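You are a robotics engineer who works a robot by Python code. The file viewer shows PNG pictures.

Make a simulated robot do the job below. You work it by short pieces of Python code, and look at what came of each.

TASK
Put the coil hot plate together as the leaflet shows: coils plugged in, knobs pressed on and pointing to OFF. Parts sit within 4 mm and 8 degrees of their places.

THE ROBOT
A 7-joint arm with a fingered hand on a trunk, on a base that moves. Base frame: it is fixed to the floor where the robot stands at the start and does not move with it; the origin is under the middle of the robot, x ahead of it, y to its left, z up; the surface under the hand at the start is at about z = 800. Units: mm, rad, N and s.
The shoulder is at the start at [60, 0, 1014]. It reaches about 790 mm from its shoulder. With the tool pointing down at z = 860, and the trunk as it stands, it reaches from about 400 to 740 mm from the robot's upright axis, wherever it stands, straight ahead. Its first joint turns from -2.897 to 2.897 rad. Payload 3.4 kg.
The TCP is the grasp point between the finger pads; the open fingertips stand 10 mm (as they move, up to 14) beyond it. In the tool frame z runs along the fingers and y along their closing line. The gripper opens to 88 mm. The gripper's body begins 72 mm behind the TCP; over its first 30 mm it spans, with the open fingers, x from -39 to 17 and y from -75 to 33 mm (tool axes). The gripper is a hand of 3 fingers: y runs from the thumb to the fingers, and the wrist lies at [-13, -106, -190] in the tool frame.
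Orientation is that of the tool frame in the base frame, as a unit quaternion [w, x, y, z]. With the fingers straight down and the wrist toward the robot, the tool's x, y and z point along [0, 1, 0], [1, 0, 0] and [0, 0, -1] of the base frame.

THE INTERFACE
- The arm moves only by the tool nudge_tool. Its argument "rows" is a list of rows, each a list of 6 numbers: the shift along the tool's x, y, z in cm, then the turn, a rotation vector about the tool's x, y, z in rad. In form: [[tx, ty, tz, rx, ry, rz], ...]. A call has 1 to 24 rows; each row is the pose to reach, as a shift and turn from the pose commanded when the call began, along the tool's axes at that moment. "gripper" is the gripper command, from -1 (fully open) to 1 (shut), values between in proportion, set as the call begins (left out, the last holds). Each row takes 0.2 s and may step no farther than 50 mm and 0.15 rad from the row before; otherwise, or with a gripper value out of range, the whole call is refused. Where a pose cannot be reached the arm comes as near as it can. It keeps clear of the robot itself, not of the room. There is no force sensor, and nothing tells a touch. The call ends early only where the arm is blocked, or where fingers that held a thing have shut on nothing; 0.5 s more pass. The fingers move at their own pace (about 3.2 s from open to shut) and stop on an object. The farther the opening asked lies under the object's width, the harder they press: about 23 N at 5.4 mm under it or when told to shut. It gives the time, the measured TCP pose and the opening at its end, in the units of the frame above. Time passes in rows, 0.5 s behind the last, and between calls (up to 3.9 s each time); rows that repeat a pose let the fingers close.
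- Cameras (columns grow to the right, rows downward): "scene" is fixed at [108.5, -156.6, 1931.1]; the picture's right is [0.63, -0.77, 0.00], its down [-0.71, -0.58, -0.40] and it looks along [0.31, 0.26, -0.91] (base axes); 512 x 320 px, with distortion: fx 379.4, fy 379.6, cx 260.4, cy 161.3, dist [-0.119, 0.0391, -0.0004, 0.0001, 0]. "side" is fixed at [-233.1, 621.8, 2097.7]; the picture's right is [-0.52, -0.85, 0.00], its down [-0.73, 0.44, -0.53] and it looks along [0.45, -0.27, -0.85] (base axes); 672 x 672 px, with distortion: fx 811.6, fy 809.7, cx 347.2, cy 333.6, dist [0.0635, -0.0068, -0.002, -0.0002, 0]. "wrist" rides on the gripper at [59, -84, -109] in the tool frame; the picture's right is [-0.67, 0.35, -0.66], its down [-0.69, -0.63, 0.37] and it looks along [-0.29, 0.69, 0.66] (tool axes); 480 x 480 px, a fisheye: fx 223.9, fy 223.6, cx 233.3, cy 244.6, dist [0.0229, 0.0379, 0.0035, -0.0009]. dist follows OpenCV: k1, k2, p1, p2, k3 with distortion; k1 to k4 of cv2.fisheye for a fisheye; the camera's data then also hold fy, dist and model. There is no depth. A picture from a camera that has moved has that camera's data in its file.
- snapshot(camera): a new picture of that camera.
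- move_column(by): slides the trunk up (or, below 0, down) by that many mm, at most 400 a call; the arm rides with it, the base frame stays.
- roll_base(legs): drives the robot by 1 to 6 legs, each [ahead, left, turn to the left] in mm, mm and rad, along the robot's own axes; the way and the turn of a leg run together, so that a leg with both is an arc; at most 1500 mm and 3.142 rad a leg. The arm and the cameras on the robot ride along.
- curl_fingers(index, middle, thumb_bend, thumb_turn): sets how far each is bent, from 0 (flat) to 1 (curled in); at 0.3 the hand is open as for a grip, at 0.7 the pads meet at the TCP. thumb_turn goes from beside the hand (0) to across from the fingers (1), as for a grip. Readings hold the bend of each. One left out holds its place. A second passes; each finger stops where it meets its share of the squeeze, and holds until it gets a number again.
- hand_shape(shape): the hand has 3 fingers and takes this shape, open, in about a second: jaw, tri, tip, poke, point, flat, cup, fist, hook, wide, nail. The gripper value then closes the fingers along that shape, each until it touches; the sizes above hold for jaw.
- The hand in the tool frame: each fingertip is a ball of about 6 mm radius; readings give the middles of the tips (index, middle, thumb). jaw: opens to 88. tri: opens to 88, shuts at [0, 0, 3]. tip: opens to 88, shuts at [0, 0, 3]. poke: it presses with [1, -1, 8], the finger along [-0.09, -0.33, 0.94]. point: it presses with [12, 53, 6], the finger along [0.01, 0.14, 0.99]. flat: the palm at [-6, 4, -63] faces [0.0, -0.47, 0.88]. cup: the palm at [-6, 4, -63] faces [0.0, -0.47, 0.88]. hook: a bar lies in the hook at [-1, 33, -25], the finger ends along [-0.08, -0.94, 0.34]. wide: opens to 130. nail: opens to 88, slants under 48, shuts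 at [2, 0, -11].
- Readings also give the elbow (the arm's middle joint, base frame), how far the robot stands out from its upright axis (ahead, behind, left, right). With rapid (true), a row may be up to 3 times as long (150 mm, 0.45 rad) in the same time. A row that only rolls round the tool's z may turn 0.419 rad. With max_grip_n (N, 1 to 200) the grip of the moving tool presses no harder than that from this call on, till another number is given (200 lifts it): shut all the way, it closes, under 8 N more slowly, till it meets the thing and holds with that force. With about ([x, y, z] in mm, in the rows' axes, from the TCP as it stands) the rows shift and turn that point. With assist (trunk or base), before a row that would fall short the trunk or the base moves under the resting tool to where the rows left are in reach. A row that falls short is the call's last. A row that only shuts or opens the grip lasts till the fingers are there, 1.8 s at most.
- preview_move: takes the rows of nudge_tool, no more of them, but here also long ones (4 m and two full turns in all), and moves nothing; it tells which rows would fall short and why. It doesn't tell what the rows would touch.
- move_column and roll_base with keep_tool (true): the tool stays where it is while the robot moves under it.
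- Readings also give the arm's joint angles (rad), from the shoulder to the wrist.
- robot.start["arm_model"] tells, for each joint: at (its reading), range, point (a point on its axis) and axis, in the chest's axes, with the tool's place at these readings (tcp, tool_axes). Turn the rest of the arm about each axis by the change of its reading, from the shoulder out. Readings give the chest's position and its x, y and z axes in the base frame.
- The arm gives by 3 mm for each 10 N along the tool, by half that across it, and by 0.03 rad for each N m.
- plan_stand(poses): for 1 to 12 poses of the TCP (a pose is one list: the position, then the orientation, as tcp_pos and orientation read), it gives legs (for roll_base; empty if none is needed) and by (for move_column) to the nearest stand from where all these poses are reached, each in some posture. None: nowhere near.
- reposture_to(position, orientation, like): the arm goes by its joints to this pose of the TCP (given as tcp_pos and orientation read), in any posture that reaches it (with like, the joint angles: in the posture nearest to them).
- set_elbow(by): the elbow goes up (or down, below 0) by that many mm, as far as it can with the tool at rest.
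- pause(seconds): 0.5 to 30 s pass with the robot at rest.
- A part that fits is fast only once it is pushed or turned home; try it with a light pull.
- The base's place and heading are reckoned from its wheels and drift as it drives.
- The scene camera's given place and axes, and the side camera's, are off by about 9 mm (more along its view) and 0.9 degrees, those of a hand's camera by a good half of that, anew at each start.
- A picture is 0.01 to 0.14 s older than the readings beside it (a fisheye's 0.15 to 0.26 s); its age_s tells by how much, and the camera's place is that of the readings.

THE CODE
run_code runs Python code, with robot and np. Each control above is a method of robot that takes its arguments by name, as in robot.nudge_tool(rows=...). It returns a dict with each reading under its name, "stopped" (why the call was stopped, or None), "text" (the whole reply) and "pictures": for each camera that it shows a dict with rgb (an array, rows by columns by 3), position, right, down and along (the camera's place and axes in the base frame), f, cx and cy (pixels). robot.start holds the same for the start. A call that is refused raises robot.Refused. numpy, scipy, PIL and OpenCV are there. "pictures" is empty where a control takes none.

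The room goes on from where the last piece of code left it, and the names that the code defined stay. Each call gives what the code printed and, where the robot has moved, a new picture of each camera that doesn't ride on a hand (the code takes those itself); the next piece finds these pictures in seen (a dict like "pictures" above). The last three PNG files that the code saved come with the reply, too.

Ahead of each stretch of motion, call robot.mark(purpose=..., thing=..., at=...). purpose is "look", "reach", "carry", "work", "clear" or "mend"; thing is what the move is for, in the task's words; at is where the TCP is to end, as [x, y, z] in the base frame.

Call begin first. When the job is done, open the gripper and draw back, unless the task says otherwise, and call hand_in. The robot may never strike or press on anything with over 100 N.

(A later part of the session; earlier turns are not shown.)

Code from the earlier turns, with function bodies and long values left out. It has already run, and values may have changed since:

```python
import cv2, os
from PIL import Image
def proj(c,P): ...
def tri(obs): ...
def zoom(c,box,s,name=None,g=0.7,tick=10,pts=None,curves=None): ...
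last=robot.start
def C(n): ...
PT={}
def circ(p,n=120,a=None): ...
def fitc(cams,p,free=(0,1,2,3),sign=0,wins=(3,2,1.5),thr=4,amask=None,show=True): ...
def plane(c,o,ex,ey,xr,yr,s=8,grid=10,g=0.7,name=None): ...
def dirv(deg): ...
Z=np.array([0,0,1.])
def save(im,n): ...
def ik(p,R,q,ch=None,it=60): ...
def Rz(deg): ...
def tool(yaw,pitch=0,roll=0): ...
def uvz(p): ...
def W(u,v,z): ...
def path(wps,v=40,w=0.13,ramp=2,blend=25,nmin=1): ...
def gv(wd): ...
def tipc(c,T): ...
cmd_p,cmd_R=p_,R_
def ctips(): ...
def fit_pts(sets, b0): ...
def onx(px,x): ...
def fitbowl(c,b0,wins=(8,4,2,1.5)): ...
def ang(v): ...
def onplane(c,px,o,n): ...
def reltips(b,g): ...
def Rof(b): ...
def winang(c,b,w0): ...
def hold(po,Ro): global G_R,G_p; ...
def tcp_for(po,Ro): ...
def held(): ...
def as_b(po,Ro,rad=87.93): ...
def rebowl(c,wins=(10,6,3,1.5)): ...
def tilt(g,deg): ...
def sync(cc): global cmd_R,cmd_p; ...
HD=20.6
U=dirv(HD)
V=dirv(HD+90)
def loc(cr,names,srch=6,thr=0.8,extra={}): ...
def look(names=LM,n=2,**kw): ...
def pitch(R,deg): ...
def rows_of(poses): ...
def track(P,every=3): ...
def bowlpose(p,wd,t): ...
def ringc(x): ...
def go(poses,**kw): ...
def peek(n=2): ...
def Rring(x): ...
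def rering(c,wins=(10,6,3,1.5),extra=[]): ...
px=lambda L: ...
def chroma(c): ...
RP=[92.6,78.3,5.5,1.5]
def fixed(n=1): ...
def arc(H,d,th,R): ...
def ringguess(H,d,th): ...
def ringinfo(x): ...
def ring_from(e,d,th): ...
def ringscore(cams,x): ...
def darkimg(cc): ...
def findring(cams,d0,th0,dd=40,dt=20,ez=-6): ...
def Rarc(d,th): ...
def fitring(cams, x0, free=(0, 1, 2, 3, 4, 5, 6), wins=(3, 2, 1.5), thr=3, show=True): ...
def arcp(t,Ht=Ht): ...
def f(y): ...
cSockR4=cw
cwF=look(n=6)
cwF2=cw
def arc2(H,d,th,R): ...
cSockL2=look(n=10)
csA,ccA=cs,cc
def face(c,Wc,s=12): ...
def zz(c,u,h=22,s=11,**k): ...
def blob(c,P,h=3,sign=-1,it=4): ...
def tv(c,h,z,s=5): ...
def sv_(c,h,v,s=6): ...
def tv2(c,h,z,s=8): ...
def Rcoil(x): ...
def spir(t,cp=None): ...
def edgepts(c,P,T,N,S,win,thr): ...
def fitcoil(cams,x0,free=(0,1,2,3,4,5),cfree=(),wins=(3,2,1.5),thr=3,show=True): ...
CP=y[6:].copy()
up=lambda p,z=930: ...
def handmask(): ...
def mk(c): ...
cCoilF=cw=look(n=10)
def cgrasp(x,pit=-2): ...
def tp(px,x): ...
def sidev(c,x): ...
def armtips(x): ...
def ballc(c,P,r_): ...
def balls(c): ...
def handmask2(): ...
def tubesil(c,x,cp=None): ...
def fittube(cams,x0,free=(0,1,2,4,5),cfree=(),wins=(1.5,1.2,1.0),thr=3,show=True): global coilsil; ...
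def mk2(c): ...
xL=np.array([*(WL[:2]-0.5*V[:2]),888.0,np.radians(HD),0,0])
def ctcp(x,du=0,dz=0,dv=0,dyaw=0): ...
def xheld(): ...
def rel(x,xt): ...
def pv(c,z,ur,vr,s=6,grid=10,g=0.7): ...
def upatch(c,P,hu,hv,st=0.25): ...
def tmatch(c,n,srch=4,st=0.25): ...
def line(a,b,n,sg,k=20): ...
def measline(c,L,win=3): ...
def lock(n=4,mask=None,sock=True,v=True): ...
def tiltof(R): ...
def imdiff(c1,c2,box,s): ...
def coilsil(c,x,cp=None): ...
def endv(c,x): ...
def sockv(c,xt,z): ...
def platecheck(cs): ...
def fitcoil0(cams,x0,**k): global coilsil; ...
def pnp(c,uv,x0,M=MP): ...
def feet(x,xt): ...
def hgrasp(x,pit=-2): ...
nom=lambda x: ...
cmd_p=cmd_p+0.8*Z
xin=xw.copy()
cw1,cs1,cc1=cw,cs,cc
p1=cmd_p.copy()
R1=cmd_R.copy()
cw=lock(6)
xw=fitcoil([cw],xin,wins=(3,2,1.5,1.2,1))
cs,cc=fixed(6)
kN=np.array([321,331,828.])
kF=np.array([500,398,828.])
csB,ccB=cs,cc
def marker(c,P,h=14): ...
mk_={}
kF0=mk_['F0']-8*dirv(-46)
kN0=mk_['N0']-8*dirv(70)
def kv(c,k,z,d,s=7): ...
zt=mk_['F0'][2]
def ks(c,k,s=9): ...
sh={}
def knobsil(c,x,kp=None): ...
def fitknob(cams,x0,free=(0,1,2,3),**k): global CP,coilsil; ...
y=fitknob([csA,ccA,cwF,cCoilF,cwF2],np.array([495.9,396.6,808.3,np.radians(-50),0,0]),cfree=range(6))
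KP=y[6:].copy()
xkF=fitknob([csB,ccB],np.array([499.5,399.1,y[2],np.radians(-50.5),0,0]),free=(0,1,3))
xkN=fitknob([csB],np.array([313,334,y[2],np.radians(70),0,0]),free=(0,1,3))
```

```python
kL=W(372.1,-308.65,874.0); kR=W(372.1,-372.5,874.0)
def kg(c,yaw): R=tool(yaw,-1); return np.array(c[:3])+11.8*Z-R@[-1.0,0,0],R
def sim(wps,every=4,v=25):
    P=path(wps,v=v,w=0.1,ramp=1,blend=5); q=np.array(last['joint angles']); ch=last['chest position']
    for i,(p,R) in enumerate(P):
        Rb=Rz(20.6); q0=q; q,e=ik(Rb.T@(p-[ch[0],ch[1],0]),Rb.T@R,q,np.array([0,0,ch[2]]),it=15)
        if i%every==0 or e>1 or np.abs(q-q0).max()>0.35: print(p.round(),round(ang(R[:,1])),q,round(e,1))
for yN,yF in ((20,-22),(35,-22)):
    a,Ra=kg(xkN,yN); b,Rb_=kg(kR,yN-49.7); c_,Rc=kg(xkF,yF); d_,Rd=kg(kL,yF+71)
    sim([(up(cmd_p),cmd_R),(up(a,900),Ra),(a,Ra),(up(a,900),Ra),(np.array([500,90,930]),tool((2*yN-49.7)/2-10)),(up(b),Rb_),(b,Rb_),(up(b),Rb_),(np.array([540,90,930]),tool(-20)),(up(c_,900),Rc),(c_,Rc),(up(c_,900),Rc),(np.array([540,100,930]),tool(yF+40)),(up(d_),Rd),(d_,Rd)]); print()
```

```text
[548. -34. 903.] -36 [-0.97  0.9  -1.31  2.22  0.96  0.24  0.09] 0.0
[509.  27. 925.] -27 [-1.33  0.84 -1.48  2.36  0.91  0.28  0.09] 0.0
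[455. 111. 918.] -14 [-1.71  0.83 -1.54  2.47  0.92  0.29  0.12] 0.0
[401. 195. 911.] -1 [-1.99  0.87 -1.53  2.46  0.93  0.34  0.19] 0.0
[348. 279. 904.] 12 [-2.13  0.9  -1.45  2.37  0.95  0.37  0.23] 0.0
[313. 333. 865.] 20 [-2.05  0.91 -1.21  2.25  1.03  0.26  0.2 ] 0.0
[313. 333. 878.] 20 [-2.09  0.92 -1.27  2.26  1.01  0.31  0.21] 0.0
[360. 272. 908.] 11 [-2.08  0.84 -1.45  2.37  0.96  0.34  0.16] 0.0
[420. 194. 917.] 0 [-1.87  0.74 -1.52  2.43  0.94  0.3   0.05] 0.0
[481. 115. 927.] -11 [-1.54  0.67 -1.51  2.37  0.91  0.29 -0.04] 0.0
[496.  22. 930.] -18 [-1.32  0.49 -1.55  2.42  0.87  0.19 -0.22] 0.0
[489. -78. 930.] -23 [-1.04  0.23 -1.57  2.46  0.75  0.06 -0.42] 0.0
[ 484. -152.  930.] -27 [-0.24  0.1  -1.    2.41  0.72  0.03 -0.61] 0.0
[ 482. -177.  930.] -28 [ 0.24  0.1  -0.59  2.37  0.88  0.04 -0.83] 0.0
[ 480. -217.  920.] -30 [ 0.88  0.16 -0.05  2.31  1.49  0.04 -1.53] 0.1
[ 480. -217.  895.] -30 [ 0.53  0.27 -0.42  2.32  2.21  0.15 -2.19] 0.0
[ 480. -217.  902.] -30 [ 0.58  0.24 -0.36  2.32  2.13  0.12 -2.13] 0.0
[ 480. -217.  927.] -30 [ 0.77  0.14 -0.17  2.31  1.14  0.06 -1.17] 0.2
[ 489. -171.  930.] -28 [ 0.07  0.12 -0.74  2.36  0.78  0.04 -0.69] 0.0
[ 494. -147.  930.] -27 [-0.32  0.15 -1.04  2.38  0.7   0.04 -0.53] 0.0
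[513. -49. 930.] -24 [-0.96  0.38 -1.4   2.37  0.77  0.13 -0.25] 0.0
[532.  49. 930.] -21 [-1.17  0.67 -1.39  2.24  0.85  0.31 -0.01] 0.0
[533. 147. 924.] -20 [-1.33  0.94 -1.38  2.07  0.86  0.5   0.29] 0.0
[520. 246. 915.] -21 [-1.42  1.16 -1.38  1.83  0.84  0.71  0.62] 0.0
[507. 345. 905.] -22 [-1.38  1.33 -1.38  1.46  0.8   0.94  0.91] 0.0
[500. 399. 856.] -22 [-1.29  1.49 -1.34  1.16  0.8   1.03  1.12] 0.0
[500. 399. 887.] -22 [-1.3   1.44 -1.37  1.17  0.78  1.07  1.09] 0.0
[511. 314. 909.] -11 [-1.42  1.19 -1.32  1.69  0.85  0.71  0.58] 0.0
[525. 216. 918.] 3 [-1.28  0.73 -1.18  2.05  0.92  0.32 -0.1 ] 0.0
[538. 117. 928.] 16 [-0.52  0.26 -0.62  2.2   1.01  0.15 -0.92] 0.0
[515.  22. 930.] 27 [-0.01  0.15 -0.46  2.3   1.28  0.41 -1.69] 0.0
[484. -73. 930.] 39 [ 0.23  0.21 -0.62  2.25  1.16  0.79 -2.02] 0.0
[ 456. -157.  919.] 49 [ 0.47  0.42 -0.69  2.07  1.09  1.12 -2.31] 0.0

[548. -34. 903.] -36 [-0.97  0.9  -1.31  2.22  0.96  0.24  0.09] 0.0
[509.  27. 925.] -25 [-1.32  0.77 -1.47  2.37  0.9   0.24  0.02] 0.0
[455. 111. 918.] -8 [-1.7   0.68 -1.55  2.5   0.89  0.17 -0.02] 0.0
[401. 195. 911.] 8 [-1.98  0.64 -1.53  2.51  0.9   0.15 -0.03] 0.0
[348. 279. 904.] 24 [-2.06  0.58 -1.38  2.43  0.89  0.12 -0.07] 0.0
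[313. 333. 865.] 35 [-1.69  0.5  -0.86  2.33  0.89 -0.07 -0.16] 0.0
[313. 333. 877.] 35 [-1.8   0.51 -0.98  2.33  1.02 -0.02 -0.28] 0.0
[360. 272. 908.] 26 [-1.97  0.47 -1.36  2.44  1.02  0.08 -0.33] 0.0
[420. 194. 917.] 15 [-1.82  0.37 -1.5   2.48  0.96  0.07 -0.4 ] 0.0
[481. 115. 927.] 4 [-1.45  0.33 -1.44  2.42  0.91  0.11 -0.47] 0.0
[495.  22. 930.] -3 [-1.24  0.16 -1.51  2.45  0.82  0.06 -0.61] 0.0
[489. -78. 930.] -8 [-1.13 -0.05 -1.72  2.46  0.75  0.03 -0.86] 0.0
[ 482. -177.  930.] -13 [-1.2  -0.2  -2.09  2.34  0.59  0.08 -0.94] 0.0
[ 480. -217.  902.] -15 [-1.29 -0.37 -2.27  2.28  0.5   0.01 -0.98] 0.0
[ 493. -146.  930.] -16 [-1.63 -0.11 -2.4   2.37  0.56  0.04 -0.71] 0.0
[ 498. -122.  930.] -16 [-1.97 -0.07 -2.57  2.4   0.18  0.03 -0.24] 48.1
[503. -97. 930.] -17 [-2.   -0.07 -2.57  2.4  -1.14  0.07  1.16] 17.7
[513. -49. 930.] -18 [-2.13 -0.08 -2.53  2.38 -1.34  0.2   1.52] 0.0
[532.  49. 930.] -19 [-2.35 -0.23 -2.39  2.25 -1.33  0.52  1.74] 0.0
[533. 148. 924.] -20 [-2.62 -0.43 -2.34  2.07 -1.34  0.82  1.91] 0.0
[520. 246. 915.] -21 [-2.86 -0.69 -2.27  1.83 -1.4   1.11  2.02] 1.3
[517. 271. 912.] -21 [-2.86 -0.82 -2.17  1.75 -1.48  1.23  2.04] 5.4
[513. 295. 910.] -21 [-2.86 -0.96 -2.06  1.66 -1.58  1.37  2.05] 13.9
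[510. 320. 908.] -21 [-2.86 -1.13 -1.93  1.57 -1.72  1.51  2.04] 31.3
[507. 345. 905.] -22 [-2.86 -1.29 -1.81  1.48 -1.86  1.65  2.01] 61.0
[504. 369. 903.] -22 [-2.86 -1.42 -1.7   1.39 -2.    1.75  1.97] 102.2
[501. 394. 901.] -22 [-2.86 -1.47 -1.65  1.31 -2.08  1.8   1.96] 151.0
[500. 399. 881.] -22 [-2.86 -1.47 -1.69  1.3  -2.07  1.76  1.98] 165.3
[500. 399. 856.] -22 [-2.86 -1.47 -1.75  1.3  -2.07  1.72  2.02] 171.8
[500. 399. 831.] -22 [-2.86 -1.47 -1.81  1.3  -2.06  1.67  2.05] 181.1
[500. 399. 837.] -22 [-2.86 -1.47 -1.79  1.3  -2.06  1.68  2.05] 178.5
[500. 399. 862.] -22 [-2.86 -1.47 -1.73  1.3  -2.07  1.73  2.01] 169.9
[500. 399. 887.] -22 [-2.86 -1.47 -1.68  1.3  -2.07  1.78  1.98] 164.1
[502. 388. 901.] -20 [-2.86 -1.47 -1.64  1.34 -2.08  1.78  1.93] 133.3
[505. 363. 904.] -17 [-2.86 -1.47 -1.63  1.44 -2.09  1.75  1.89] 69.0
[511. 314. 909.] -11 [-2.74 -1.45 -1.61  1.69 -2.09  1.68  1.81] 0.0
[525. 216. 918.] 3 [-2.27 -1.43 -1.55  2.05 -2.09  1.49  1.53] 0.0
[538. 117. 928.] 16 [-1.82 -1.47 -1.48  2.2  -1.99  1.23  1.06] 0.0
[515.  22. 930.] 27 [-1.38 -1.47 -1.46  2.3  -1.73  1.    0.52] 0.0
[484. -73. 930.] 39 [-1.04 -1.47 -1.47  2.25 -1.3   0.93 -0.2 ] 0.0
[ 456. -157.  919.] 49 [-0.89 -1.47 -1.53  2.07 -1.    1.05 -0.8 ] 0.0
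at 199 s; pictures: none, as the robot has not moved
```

```python
yF,yN=-22,85
c_,Rc=kg(xkF,yF); d_,Rd=kg(kR,yF+71); a,Ra=kg(xkN,yN); b,Rb_=kg(kL,yN-49.7)
sim([(up(cmd_p,915),cmd_R),(up(c_,880),Rc),(c_,Rc),(up(c_,880),Rc),(np.array([540,100,925]),tool(yF+42)),(up(d_),Rd),(d_,Rd),(up(d_),Rd),(np.array([440,70,920]),tool(66)),(up(a,880),Ra),(a,Ra),(up(a,880),Ra),(np.array([430,90,925]),tool(60)),(up(b),Rb_),(b,Rb_)],every=3)
```

```text
[548. -34. 903.] -36 [-0.97  0.9  -1.31  2.22  0.96  0.24  0.09] 0.0
[541.  28. 910.] -34 [-1.18  1.03 -1.39  2.19  0.94  0.41  0.26] 0.0
[533. 102. 904.] -32 [-1.32  1.16 -1.41  2.1   0.92  0.55  0.45] 0.0
[525. 177. 898.] -29 [-1.41  1.25 -1.4   1.96  0.89  0.68  0.62] 0.0
[516. 251. 892.] -27 [-1.43  1.33 -1.4   1.77  0.87  0.81  0.78] 0.0
[508. 325. 886.] -25 [-1.4   1.4  -1.39  1.51  0.85  0.93  0.92] 0.0
[500. 398. 879.] -22 [-1.3   1.47 -1.39  1.18  0.83  1.07  1.08] 0.0
[500. 399. 837.] -22 [-1.29  1.54 -1.35  1.14  0.85  1.02  1.13] 0.0
[504. 368. 885.] -18 [-1.37  1.4  -1.37  1.39  0.86  0.93  0.89] 0.0
[514. 295. 896.] -7 [-1.42  1.16 -1.3   1.78  0.94  0.61  0.41] 0.0
[524. 222. 907.] 3 [-1.28  0.78 -1.16  2.04  1.03  0.32 -0.17] 0.0
[534. 148. 918.] 13 [-0.76  0.36 -0.78  2.18  1.09  0.13 -0.83] 0.0
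[535.  75. 925.] 22 [-0.23  0.22 -0.49  2.23  1.31  0.26 -1.46] 0.0
[521.   2. 927.] 29 [-0.04  0.21 -0.58  2.26  1.31  0.5  -1.77] 0.0
[507. -72. 928.] 36 [ 0.14  0.28 -0.67  2.19  1.23  0.78 -1.98] 0.0
[ 493. -145.  929.] 42 [ 0.35  0.43 -0.73  2.03  1.16  1.06 -2.15] 0.0
[ 479. -216.  928.] 49 [ 0.56  0.61 -0.73  1.8   1.12  1.3  -2.29] 0.0
[ 479. -217.  918.] 49 [ 0.57  0.63 -0.72  1.8   1.14  1.29 -2.31] 0.0
[ 470. -155.  928.] 53 [ 0.4   0.46 -0.73  1.99  1.08  1.19 -2.3 ] 0.0
[460. -81. 925.] 57 [ 0.23  0.3  -0.7   2.18  1.06  1.04 -2.26] 0.0
[450.  -7. 923.] 61 [ 0.07  0.18 -0.63  2.31  1.06  0.89 -2.19] 0.0
[440.  67. 920.] 66 [-0.07  0.12 -0.51  2.38  1.11  0.76 -2.1 ] 0.0
[409. 134. 910.] 71 [-0.2   0.08 -0.39  2.46  1.23  0.63 -2.11] 0.0
[376. 201. 900.] 75 [-0.33  0.11 -0.25  2.48  1.4   0.52 -2.13] 0.0
[344. 267. 890.] 80 [-0.45  0.19 -0.12  2.42  1.58  0.43 -2.17] 0.0
[312. 332. 878.] 85 [-0.56  0.32 -0.02  2.3   1.72  0.35 -2.19] 0.0
[312. 332. 839.] 85 [-0.57  0.45 -0.02  2.28  2.01  0.39 -2.51] 0.0
[327. 302. 886.] 82 [-0.47  0.24 -0.01  2.37  1.67  0.36 -2.18] 0.0
[359. 236. 898.] 75 [-0.35  0.12 -0.12  2.47  1.53  0.43 -2.12] 0.0
[391. 169. 910.] 68 [-0.22  0.04 -0.26  2.51  1.34  0.5  -2.05] 0.0
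[424. 103. 923.] 61 [-0.1   0.02 -0.39  2.48  1.17  0.59 -1.99] 0.0
[436.  30. 926.] 54 [ 0.04  0.02 -0.52  2.46  1.1   0.68 -2.03] 0.0
[444. -44. 928.] 47 [ 0.17  0.09 -0.64  2.39  1.08  0.78 -2.1 ] 0.0
[ 452. -118.  929.] 39 [ 0.3   0.22 -0.73  2.26  1.11  0.91 -2.15] 0.0
[ 456. -157.  894.] 35 [ 0.43  0.43 -0.71  2.19  1.28  0.97 -2.3 ] 0.0
at 199 s; pictures: none, as the robot has not moved
```

```python
cw=peek(1)
robot.mark(purpose='clear',thing='coil',at=[float(v) for v in cmd_p+14*Z])
p1=cmd_p.copy()
r=go([(p1+3*U,cmd_R),(p1+3.5*U+3*Z,cmd_R),(p1+3.5*U+10*Z,cmd_R),(p1+3.5*U+17*Z,cmd_R)],gripper=gv(24))
robot.mark(purpose='reach',thing='knob',at=[float(v) for v in c_])
wps=[(cmd_p+[-2,15,12],cmd_R),(np.array([530,130,915]),tool(-31,-3)),(c_+[2,-10,62],Rc),(c_+26*Z,Rc)]
P=path(wps,v=42,ramp=3,blend=20); print(len(P))
r=go(P,gripper=gv(48))
cw=look(n=4); cs,cc=fixed(4)
xw=fitknob([mk(cw)],xkF,wins=(6,4,3,2,1.5)); print(kg(xw,yF)[0]-cmd_p)
x_=fitcoil0([cs,cc],xL,wins=(2,1.5)); rel(x_,xL)
fitring([cs,cc],[548.8,-33.7,876,*RP,0,0],free=(0,1,2,7,8),wins=(3,2,1.5))
zoom(cw,(100,150,350,400),4,'c.png',tick=0,g=0.5,curves=[knobsil(cw,xw)[0]])
zoom(cs,(365,160,495,280),8,'a.png',tick=0)
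```

```text
sync [-0.14  0.96 -0.24] [-0.22  0.51  0.05]
{'stopped': None, 'time_s': 200.1, 'tcp_pos': [546.3, -31.8, 904.8], 'orientation': [0.061, 0.892, 0.448, -0.009], 'grip_width': 23.7, 'bend': [0.59, 0.59, 0.59, 1.0], 'fingertips': [[5.2, 18.2, 4.3], [-8.9, 17.5, 2.6], [-0.1, -17.9, 1.7]], 'joint angles': [-0.974, 0.918, -1.318, 2.199, 0.948, 0.283, 0.11], 'robot x, y, heading': [74.0, -35.8, 0.36], 'chest position': [72.2, -34.2, 1079.2]}
rows 4 meas-cmd [-4.54 -0.27 -2.39] [ 0.26  0.3  -0.09]
15
{'stopped': None, 'time_s': 203.5, 'tcp_pos': [495.8, 401.6, 845.4], 'orientation': [0.005, 0.83, 0.558, 0.002], 'grip_width': 47.1, 'bend': [0.48, 0.48, 0.5, 1.0], 'fingertips': [[4.1, 29.8, 4.6], [-9.1, 29.7, 3.8], [0.0, -30.0, 1.5]], 'joint angles': [-1.29, 1.518, -1.351, 1.154, 0.843, 1.031, 1.117], 'robot x, y, heading': [74.1, -35.8, 0.36], 'chest position': [72.0, -33.3, 1080.0]}
rows 15 meas-cmd [-4.17  2.12 -1.97] [ 0.03  0.42 -0.18]
loc ['lcL', 'l2', 'l3', 'l4', 'l5', 'l6', 'l7', 'l8', 'iring'] [ 2.05 -0.65 -0.61] [-0.02 -0.09 -0.05] res 0.19
sync [-2.61  0.11  1.11] [ 0.16  0.46 -0.15]
[499.58 398.38 809.41] yaw -49.10 back-up 0.00 left-up 0.00  [113] med 0.12 sd [0.24 0.27 0.46]
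[  2.59  -0.29 -27.27]
[547.32 -33.17 889.21] yaw 20.77 back-up 0.28 left-up 0.21  [235, 257] med 0.27 sd [0.26 0.17 0.38]
hub uvz [-0.16  0.59  1.21] pin tip from hole [12.93  0.86  1.55] yaw 0.17
[549.09 -33.65 876.98  92.6   78.3    5.5    1.5 ] [0.48 0.06] 936 med 0.17 bias -0.23 sd [0.14 0.12 0.23]
at 203 s; pictures: scene, side, c.png, a.png
```

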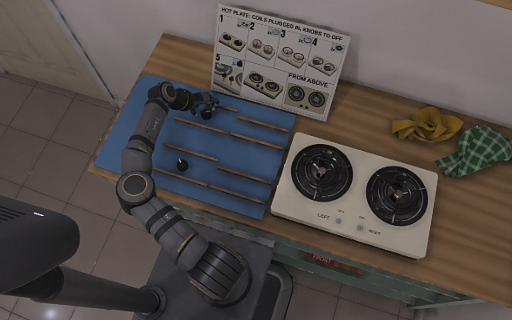

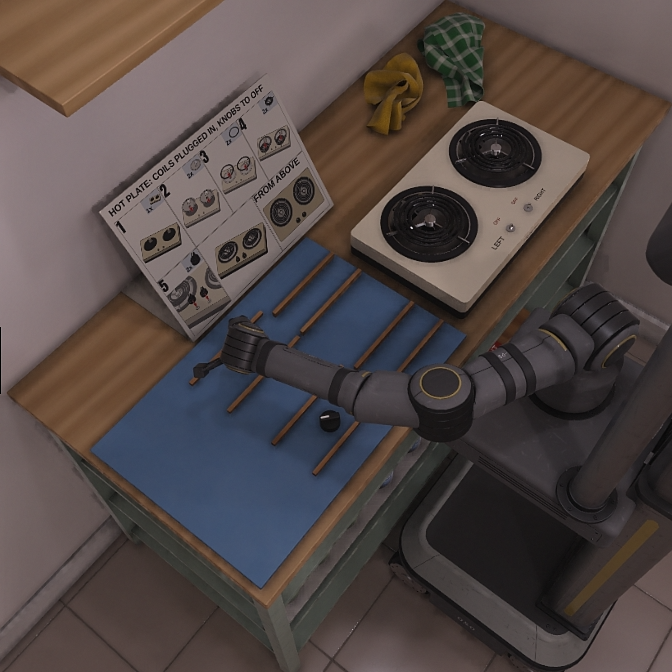

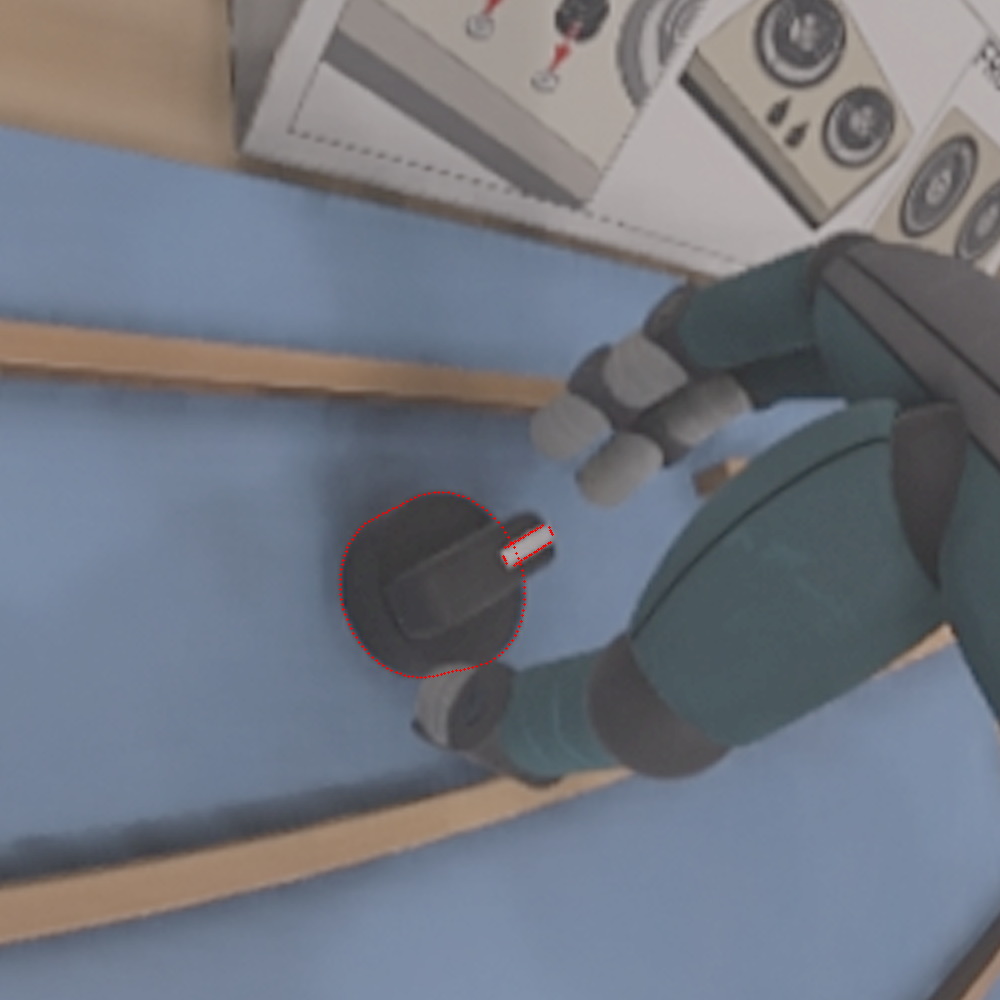

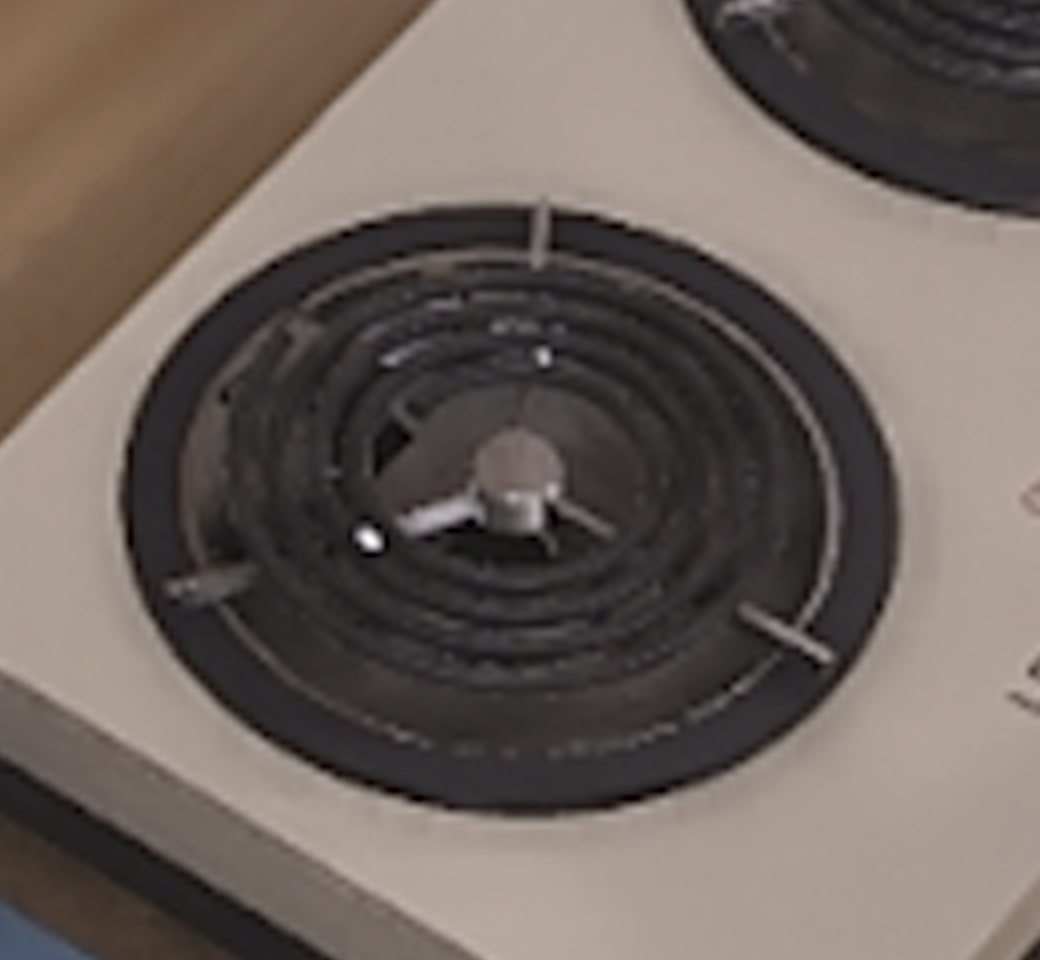

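```python
xkF[:2]=xw[:2]
pg,Rg=kg(xkF,yF)
r=go(path([(pg+0.7*Z-0.3*(pg-cmd_p)*[1,1,0],Rg)],v=12,ramp=2))
cw=look(n=3); xw=fitknob([mk(cw)],xkF,free=(0,1,3),wins=(4,3,2,1.5))
def ktips(x): return np.array([Rz(ang(cmd_R[:,1])).T@(t-x[:3]) for t in ctips()])
T=ktips(xw); print(T); e=cmd_R.T@(kg(xw,yF)[0]-cmd_p); print(e)
zoom(cw,(150,200,320,370),5.5,'c.png',tick=0,g=0.5,curves=[knobsil(cw,xw)[0]])
```

```text
{'stopped': None, 'time_s': 204.8, 'tcp_pos': [499.0, 400.1, 820.7], 'orientation': [0.009, 0.829, 0.559, 0.007], 'grip_width': 47.1, 'bend': [0.48, 0.48, 0.5, 1.0], 'fingertips': [[4.1, 29.8, 4.6], [-9.1, 29.7, 3.8], [0.0, -30.0, 1.5]], 'joint angles': [-1.279, 1.569, -1.326, 1.133, 0.846, 0.993, 1.155], 'robot x, y, heading': [74.1, -35.8, 0.36], 'chest position': [72.1, -33.3, 1080.0]}
rows 5 meas-cmd [-0.18  0.71 -1.37] [-0.03 -0.31 -0.02]
loc ['lcL', 'lcR', 'l2', 'l3', 'l4', 'l5', 'l6', 'l7', 'l8', 'iring', 'icoil'] [ 0.33 -1.12 -0.81] [-0.05 -0.01 -0.07] res 0.16
sync [-1.33  0.47 -0.34] [ 0.01 -0.19 -0.09]
[499.25 398.3  809.57] yaw 36447270.60 back-up 0.00 left-up 0.00  [35] med 0.10 sd [0.15 0.09 0.  ]
[[ 27.99   5.02   8.18]
 [ 27.88  -8.18   8.96]
 [-31.86   0.92  10.05]]
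[0.09 1.89 0.4 ]
at 205 s; pictures: scene, side, c.png
```

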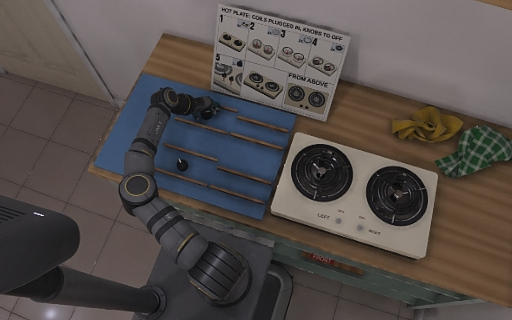

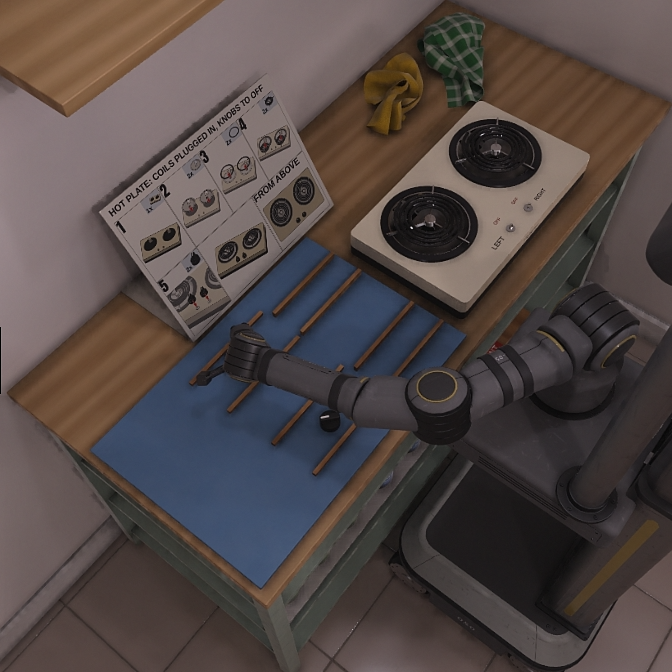

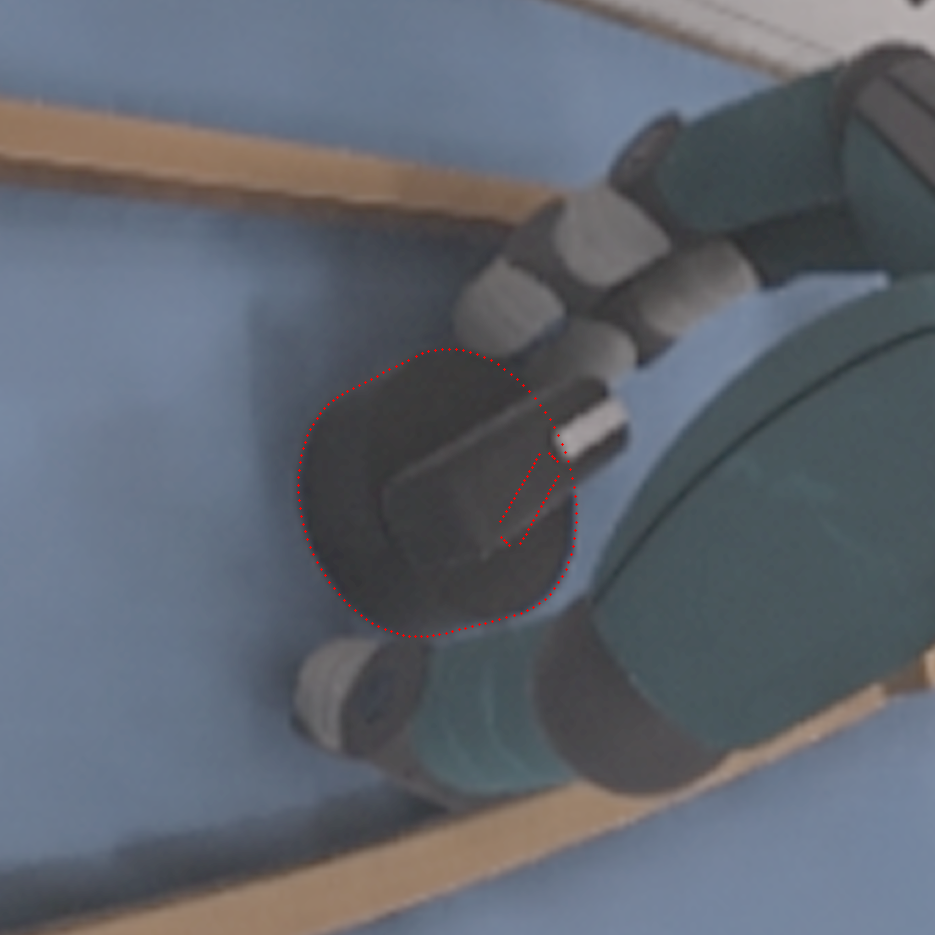

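```python
xw[3]=xkF[3]
m=np.zeros((480,480),np.uint8)
cv2.fillPoly(m,[np.array([(480,225),(420,250),(400,240),(360,212),(300,200),(255,225),(236,248),(226,258),(227,264),(240,266),(252,268),(262,266),(272,272),(266,286),(256,303),(235,305),(222,307),(208,309),(203,325),(215,338),(268,346),(320,318),(372,375),(378,430),(420,460),(480,460)],np.int32)],1)
HM3=m>0
def mk3(c): c=dict(c); c['mask']=HM3; return c
r=go([(cmd_p+0.8*cmd_R[:,1]-0.3*Z,cmd_R)]*3,gripper=1,max_grip_n=12)
cw=look(n=2); x_=fitknob([mk3(cw)],xw,free=(0,1,2,3),wins=(6,4,3,2,1.5)); print(ktips(x_))
if last['grip_width']>26:
    robot.mark(purpose='carry',thing='knob',at=[float(v) for v in d_])
    hold(x_[:3],Rcoil(x_))
    r=go([(cmd_p+k*Z,cmd_R) for k in (4,11,19,24,25)])
    cKnob=cw=look(n=8); xw=fitknob([mk3(cw)],xheld(),free=(0,1,2,3,4,5),wins=(4,3,2,1.5)); print(ktips(xw)); x_=fitknob([mk3(cw)],xheld(),wins=(4,3,2,1.5)); print(xheld())
zoom(cw,(170,220,300,350),7.5,'c.png',tick=0,g=0.5,curves=[knobsil(cw,xw)[0]])
```

```text
{'stopped': None, 'time_s': 206.6, 'tcp_pos': [498.6, 399.1, 820.2], 'orientation': [0.009, 0.829, 0.559, 0.007], 'grip_width': 27.9, 'bend': [0.58, 0.59, 0.56, 1.0], 'fingertips': [[4.7, 19.6, 3.6], [-10.0, 19.1, 2.8], [0.1, -22.9, 1.8]], 'joint angles': [-1.279, 1.569, -1.325, 1.136, 0.846, 0.99, 1.154], 'robot x, y, heading': [74.1, -35.8, 0.36], 'chest position': [72.1, -33.3, 1080.0]}
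rows 3 meas-cmd [ 0.02 -0.46 -1.25] [-0.04 -0.13  0.07]
loc ['lcL', 'lcR', 'l2', 'l3', 'l4', 'l5', 'l6', 'l7', 'l8', 'iring', 'icoil'] [-0.14 -0.14 -0.39] [ 0.02 -0.05 -0.03] res 0.2
sync [ 0.86 -1.1  -1.09] [ 0.09 -0.01  0.  ]
[498.06 399.21 810.28] yaw -47.87 back-up 0.00 left-up 0.00  [91] med 0.20 sd [0.26 0.28 0.36]
[[ 21.24   4.53   6.89]
 [ 20.72 -10.17   7.64]
 [-21.29  -0.07   7.83]]
{'stopped': None, 'time_s': 208.1, 'tcp_pos': [501.1, 398.9, 844.0], 'orientation': [0.009, 0.829, 0.559, 0.007], 'grip_width': 27.9, 'bend': [0.58, 0.59, 0.56, 1.0], 'fingertips': [[4.7, 19.6, 3.6], [-10.0, 19.1, 2.8], [0.1, -22.9, 1.8]], 'joint angles': [-1.286, 1.517, -1.342, 1.159, 0.824, 1.014, 1.124], 'robot x, y, heading': [74.1, -35.8, 0.36], 'chest position': [72.1, -33.3, 1080.0]}
rows 5 meas-cmd [ 1.65  0.44 -1.36] [-0.13 -0.11  0.07]
loc ['lcL', 'l2', 'l3', 'l4', 'l5', 'l6', 'l7', 'l8', 'iring', 'icoil'] [0.49 0.57 0.24] [ 0.05 -0.04 -0.03] res 0.15
sync [ 1.39 -0.45  0.18] [-0.01  0.06 -0.06]
[499.54 398.7  835.24] yaw -49.17 back-up 0.20 left-up -0.14  [102] med 0.17 sd [0.29 0.31 0.37]
[[ 21.13   4.56   7.09]
 [ 20.62 -10.14   7.85]
 [-21.4   -0.05   8.06]]
[499.46 398.79 835.33] yaw -48.84 back-up -0.03 left-up -0.05  [102] med 0.18 sd [0.25 0.28 0.38]
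[499.44 398.77 835.46  -0.84  -0.    -0.  ]
at 208 s; pictures: scene, side, c.png
```

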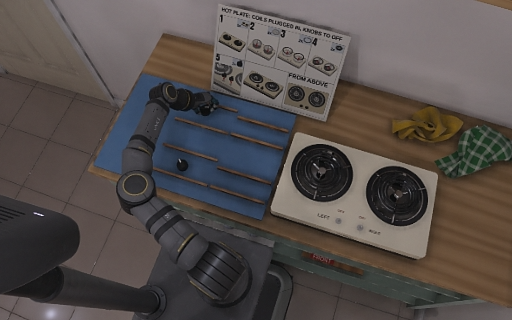

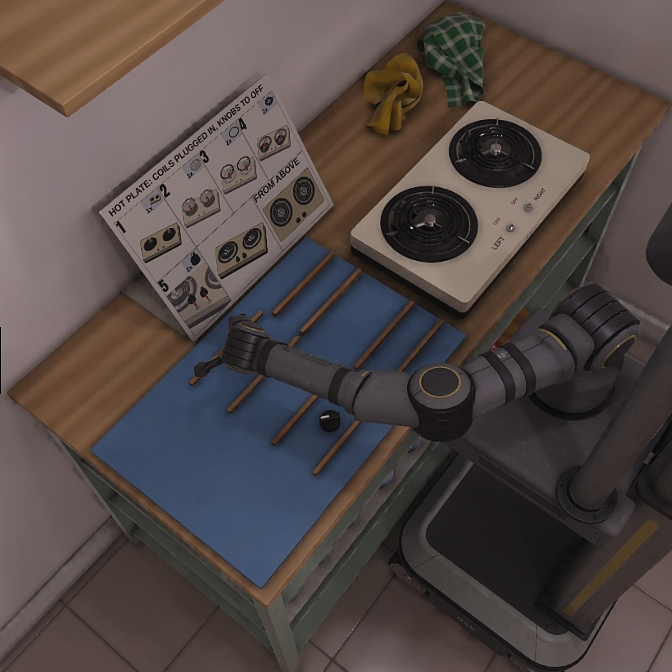

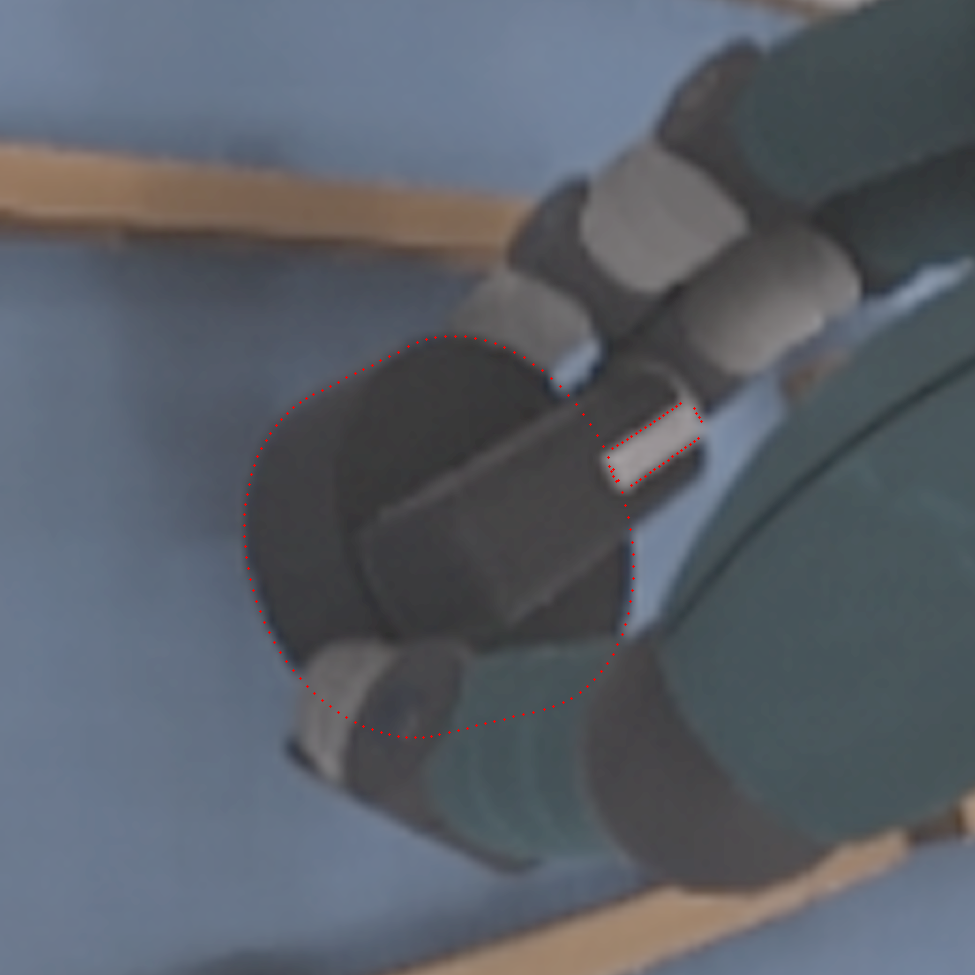

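```python
xm=(xw+x_)/2; hold(xm[:3],Rcoil(xm))
def ktcp(k,dz=0): return tcp_for(k+dz*Z,Rz(HD))
pe,Re=ktcp(kR,20); print(pe,ang(Re[:,1]))
wps=[(cmd_p+[4,-25,40],tool(-19,-1)),(np.array([540,100,928]),tool(20,-1)),(pe+[3,15,22],Re),(pe,Re)]
P=path(wps,v=42,ramp=3,blend=20); print(len(P))
r=go(P)
cw=lock(8,mask=HM3,sock=False); cs,cc=fixed(4)
def krel(x,k): print('knob uvz',uvz(x[:3]-k),'yaw %.1f'%(np.degrees(x[3])-HD))
xw=fitknob([cw],xheld(),free=(0,1,2,3,4,5)); krel(xw,kR); krel(xheld(),kR)
def shaftc(k): return [circ([k[0],k[1],873.4,9.55]),circ([k[0],k[1],887,2.3])[::4]]
zoom(cw,(0,0,480,480),2,'a.png',tick=0,g=0.6)
zoom(cw,(130,200,300,370),5.7,'c.png',tick=0,g=0.5,curves=[knobsil(cw,xw)[0]]+shaftc(kR)+shaftc(kL))
```

```text
[ 480.55 -216.77  904.26] 47.452069560334884
20
{'stopped': None, 'time_s': 213.3, 'tcp_pos': [479.6, -217.9, 903.9], 'orientation': [0.003, 0.362, 0.932, 0.008], 'grip_width': 27.1, 'bend': [0.58, 0.58, 0.56, 1.0], 'fingertips': [[4.7, 19.6, 3.6], [-8.9, 19.1, 2.7], [0.1, -22.9, 1.8]], 'joint angles': [0.588, 0.658, -0.693, 1.805, 1.162, 1.257, -2.32], 'robot x, y, heading': [74.1, -35.8, 0.36], 'chest position': [72.4, -36.6, 1078.6]}
rows 20 meas-cmd [-0.95 -1.13 -0.36] [-0.23 -0.12  0.09]
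sync [-0.3  -0.69  0.06] [-0.28 -0.07  0.04]
lock ['tLEFT', 'tOFFL', 'tRIGHT'] 40 [ 0.95 -1.95  0.76] [-0.04  0.04 -0.01] med 0.2
sync [0.97 1.99 0.82] [0.03 0.03 0.04]
[ 480.34 -216.37  894.54] yaw 21.32 back-up -0.05 left-up 0.30  [96] med 0.11 sd [0.45 0.22 0.45]
knob uvz [ 1.4   0.97 20.54] yaw 0.7
knob uvz [ 1.07  0.93 20.88] yaw 0.1
at 213 s; pictures: scene, side, a.png, c.png
```

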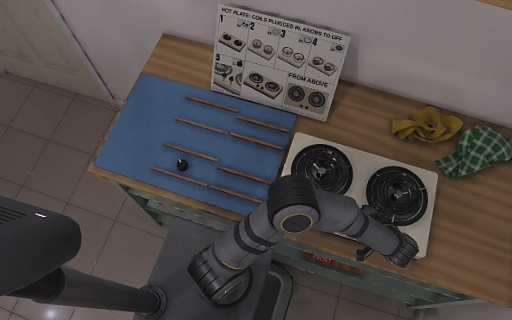

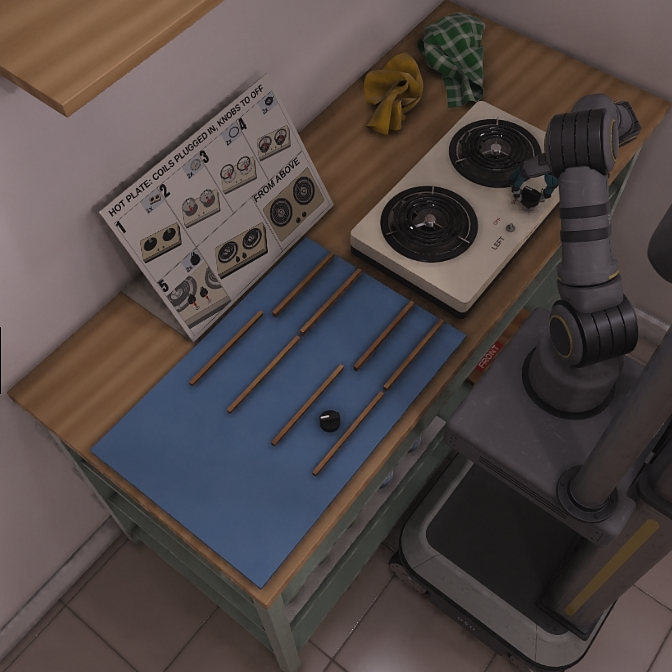

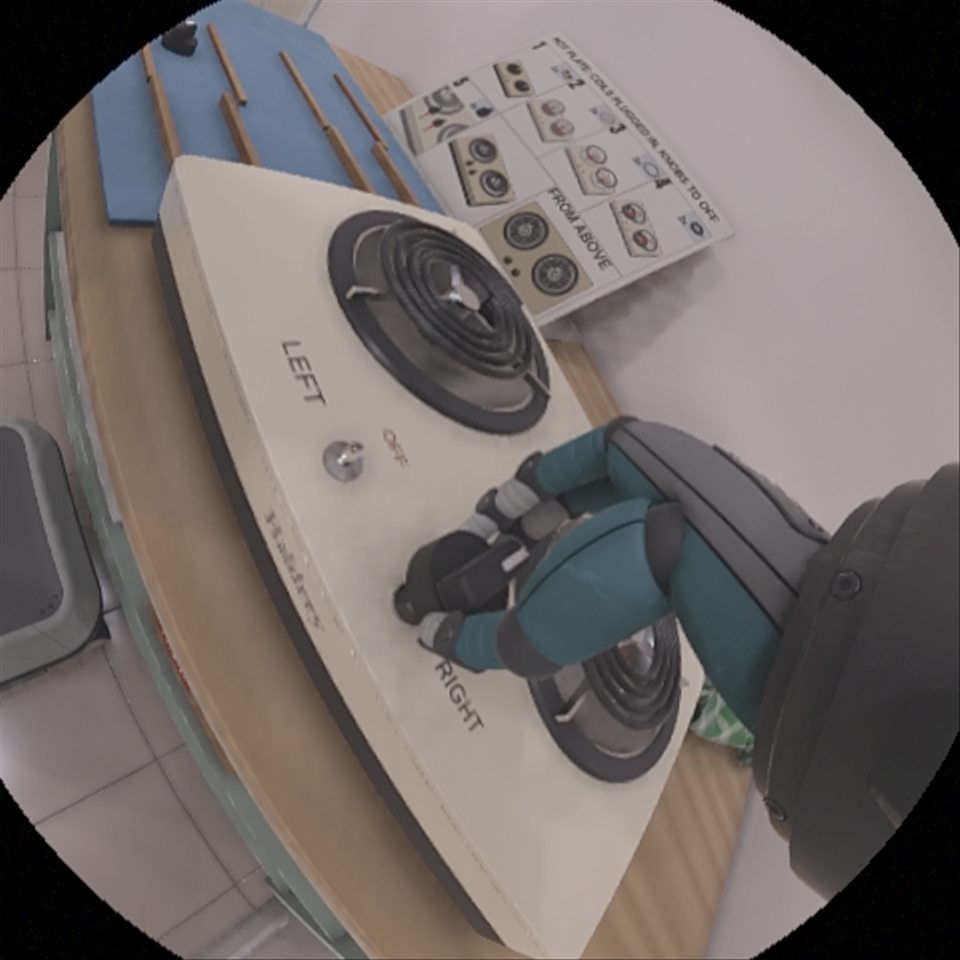

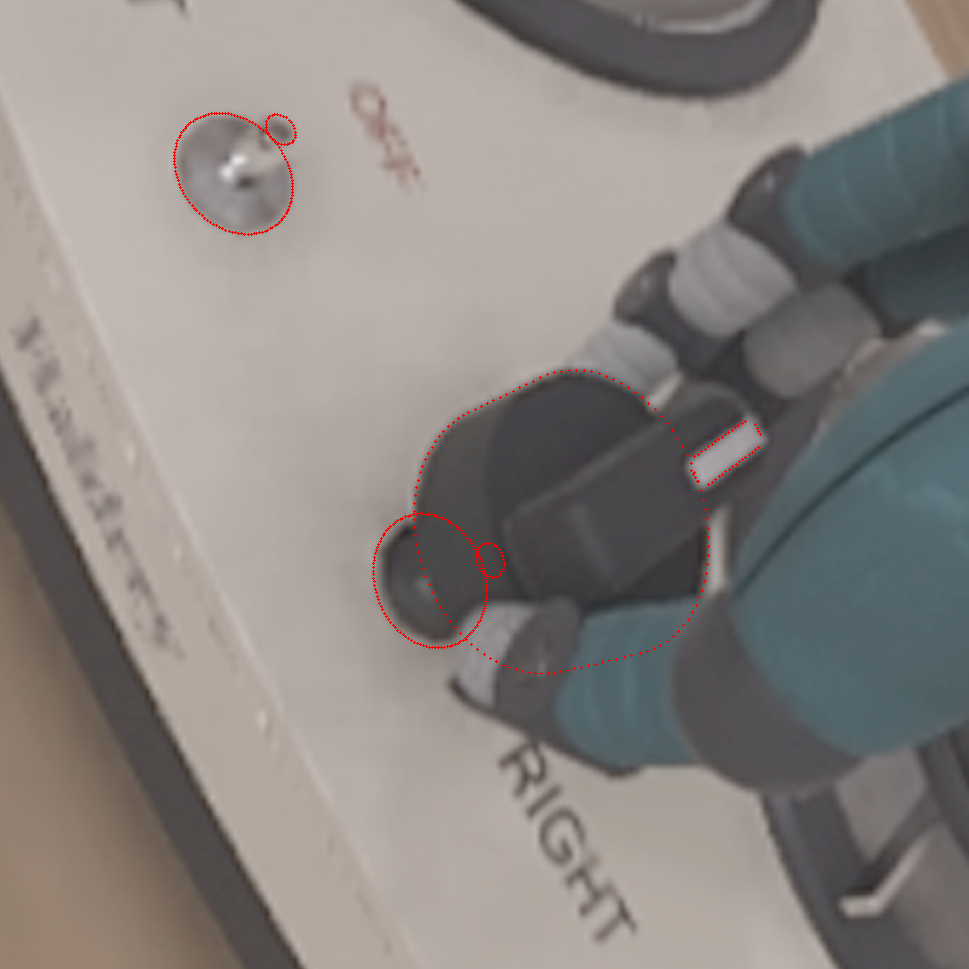

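```python
print(cmd_p, kR, kL, xw, krel(xw,kR))
```

```text
knob uvz [ 1.4   0.97 20.54] yaw 0.7
[ 481.21 -215.48  905.13] [ 479.37 -217.76  874.  ] [ 456.9  -157.99  874.  ] [ 480.34 -216.37  894.54    0.37   -0.      0.  ] None
at 213 s; pictures: none, as the robot has not moved
```

```python
cw=lock(6,mask=HM3,sock=False)
xw=fitknob([cw],xheld(),free=(0,1,2,3,4,5)); krel(xw,kR); print(xw, cmd_p, last['tcp_pos'])
u=proj(cw,np.array([kR+15*Z]))[0]
zz(cw,u,60,8,name='a.png',curves=[knobsil(cw,xw)[0]]+shaftc(kR))
cs,cc=fixed(4)
a=zz(cs,proj(cs,np.array([kR+15*Z]))[0],30,10,curves=[knobsil(cs,xw)[0]])
b=zz(cc,proj(cc,np.array([kR+15*Z]))[0],20,15,curves=[knobsil(cc,xw)[0]])
Image.fromarray(np.hstack([a,b])).save('b.png')
Image.fromarray(cw['rgb']).resize((960,960)).save('c.png')
```

```text
sync [-0.97 -1.99 -0.82] [-0.03 -0.03 -0.04]
lock ['tLEFT', 'tOFFL', 'tRIGHT'] 40 [ 0.95 -1.93  0.76] [-0.05  0.04 -0.01] med 0.2
sync [0.97 1.98 0.81] [0.04 0.03 0.04]
[ 480.31 -216.37  894.58] yaw 21.44 back-up 0.01 left-up 0.35  [97] med 0.11 sd [0.45 0.22 0.44]
knob uvz [ 1.37  0.98 20.58] yaw 0.8
[ 480.31 -216.37  894.58    0.37   -0.      0.01] [ 481.21 -215.48  905.13] [479.6, -217.9, 903.9]
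at 213 s; pictures: a.png, b.png, c.png
```

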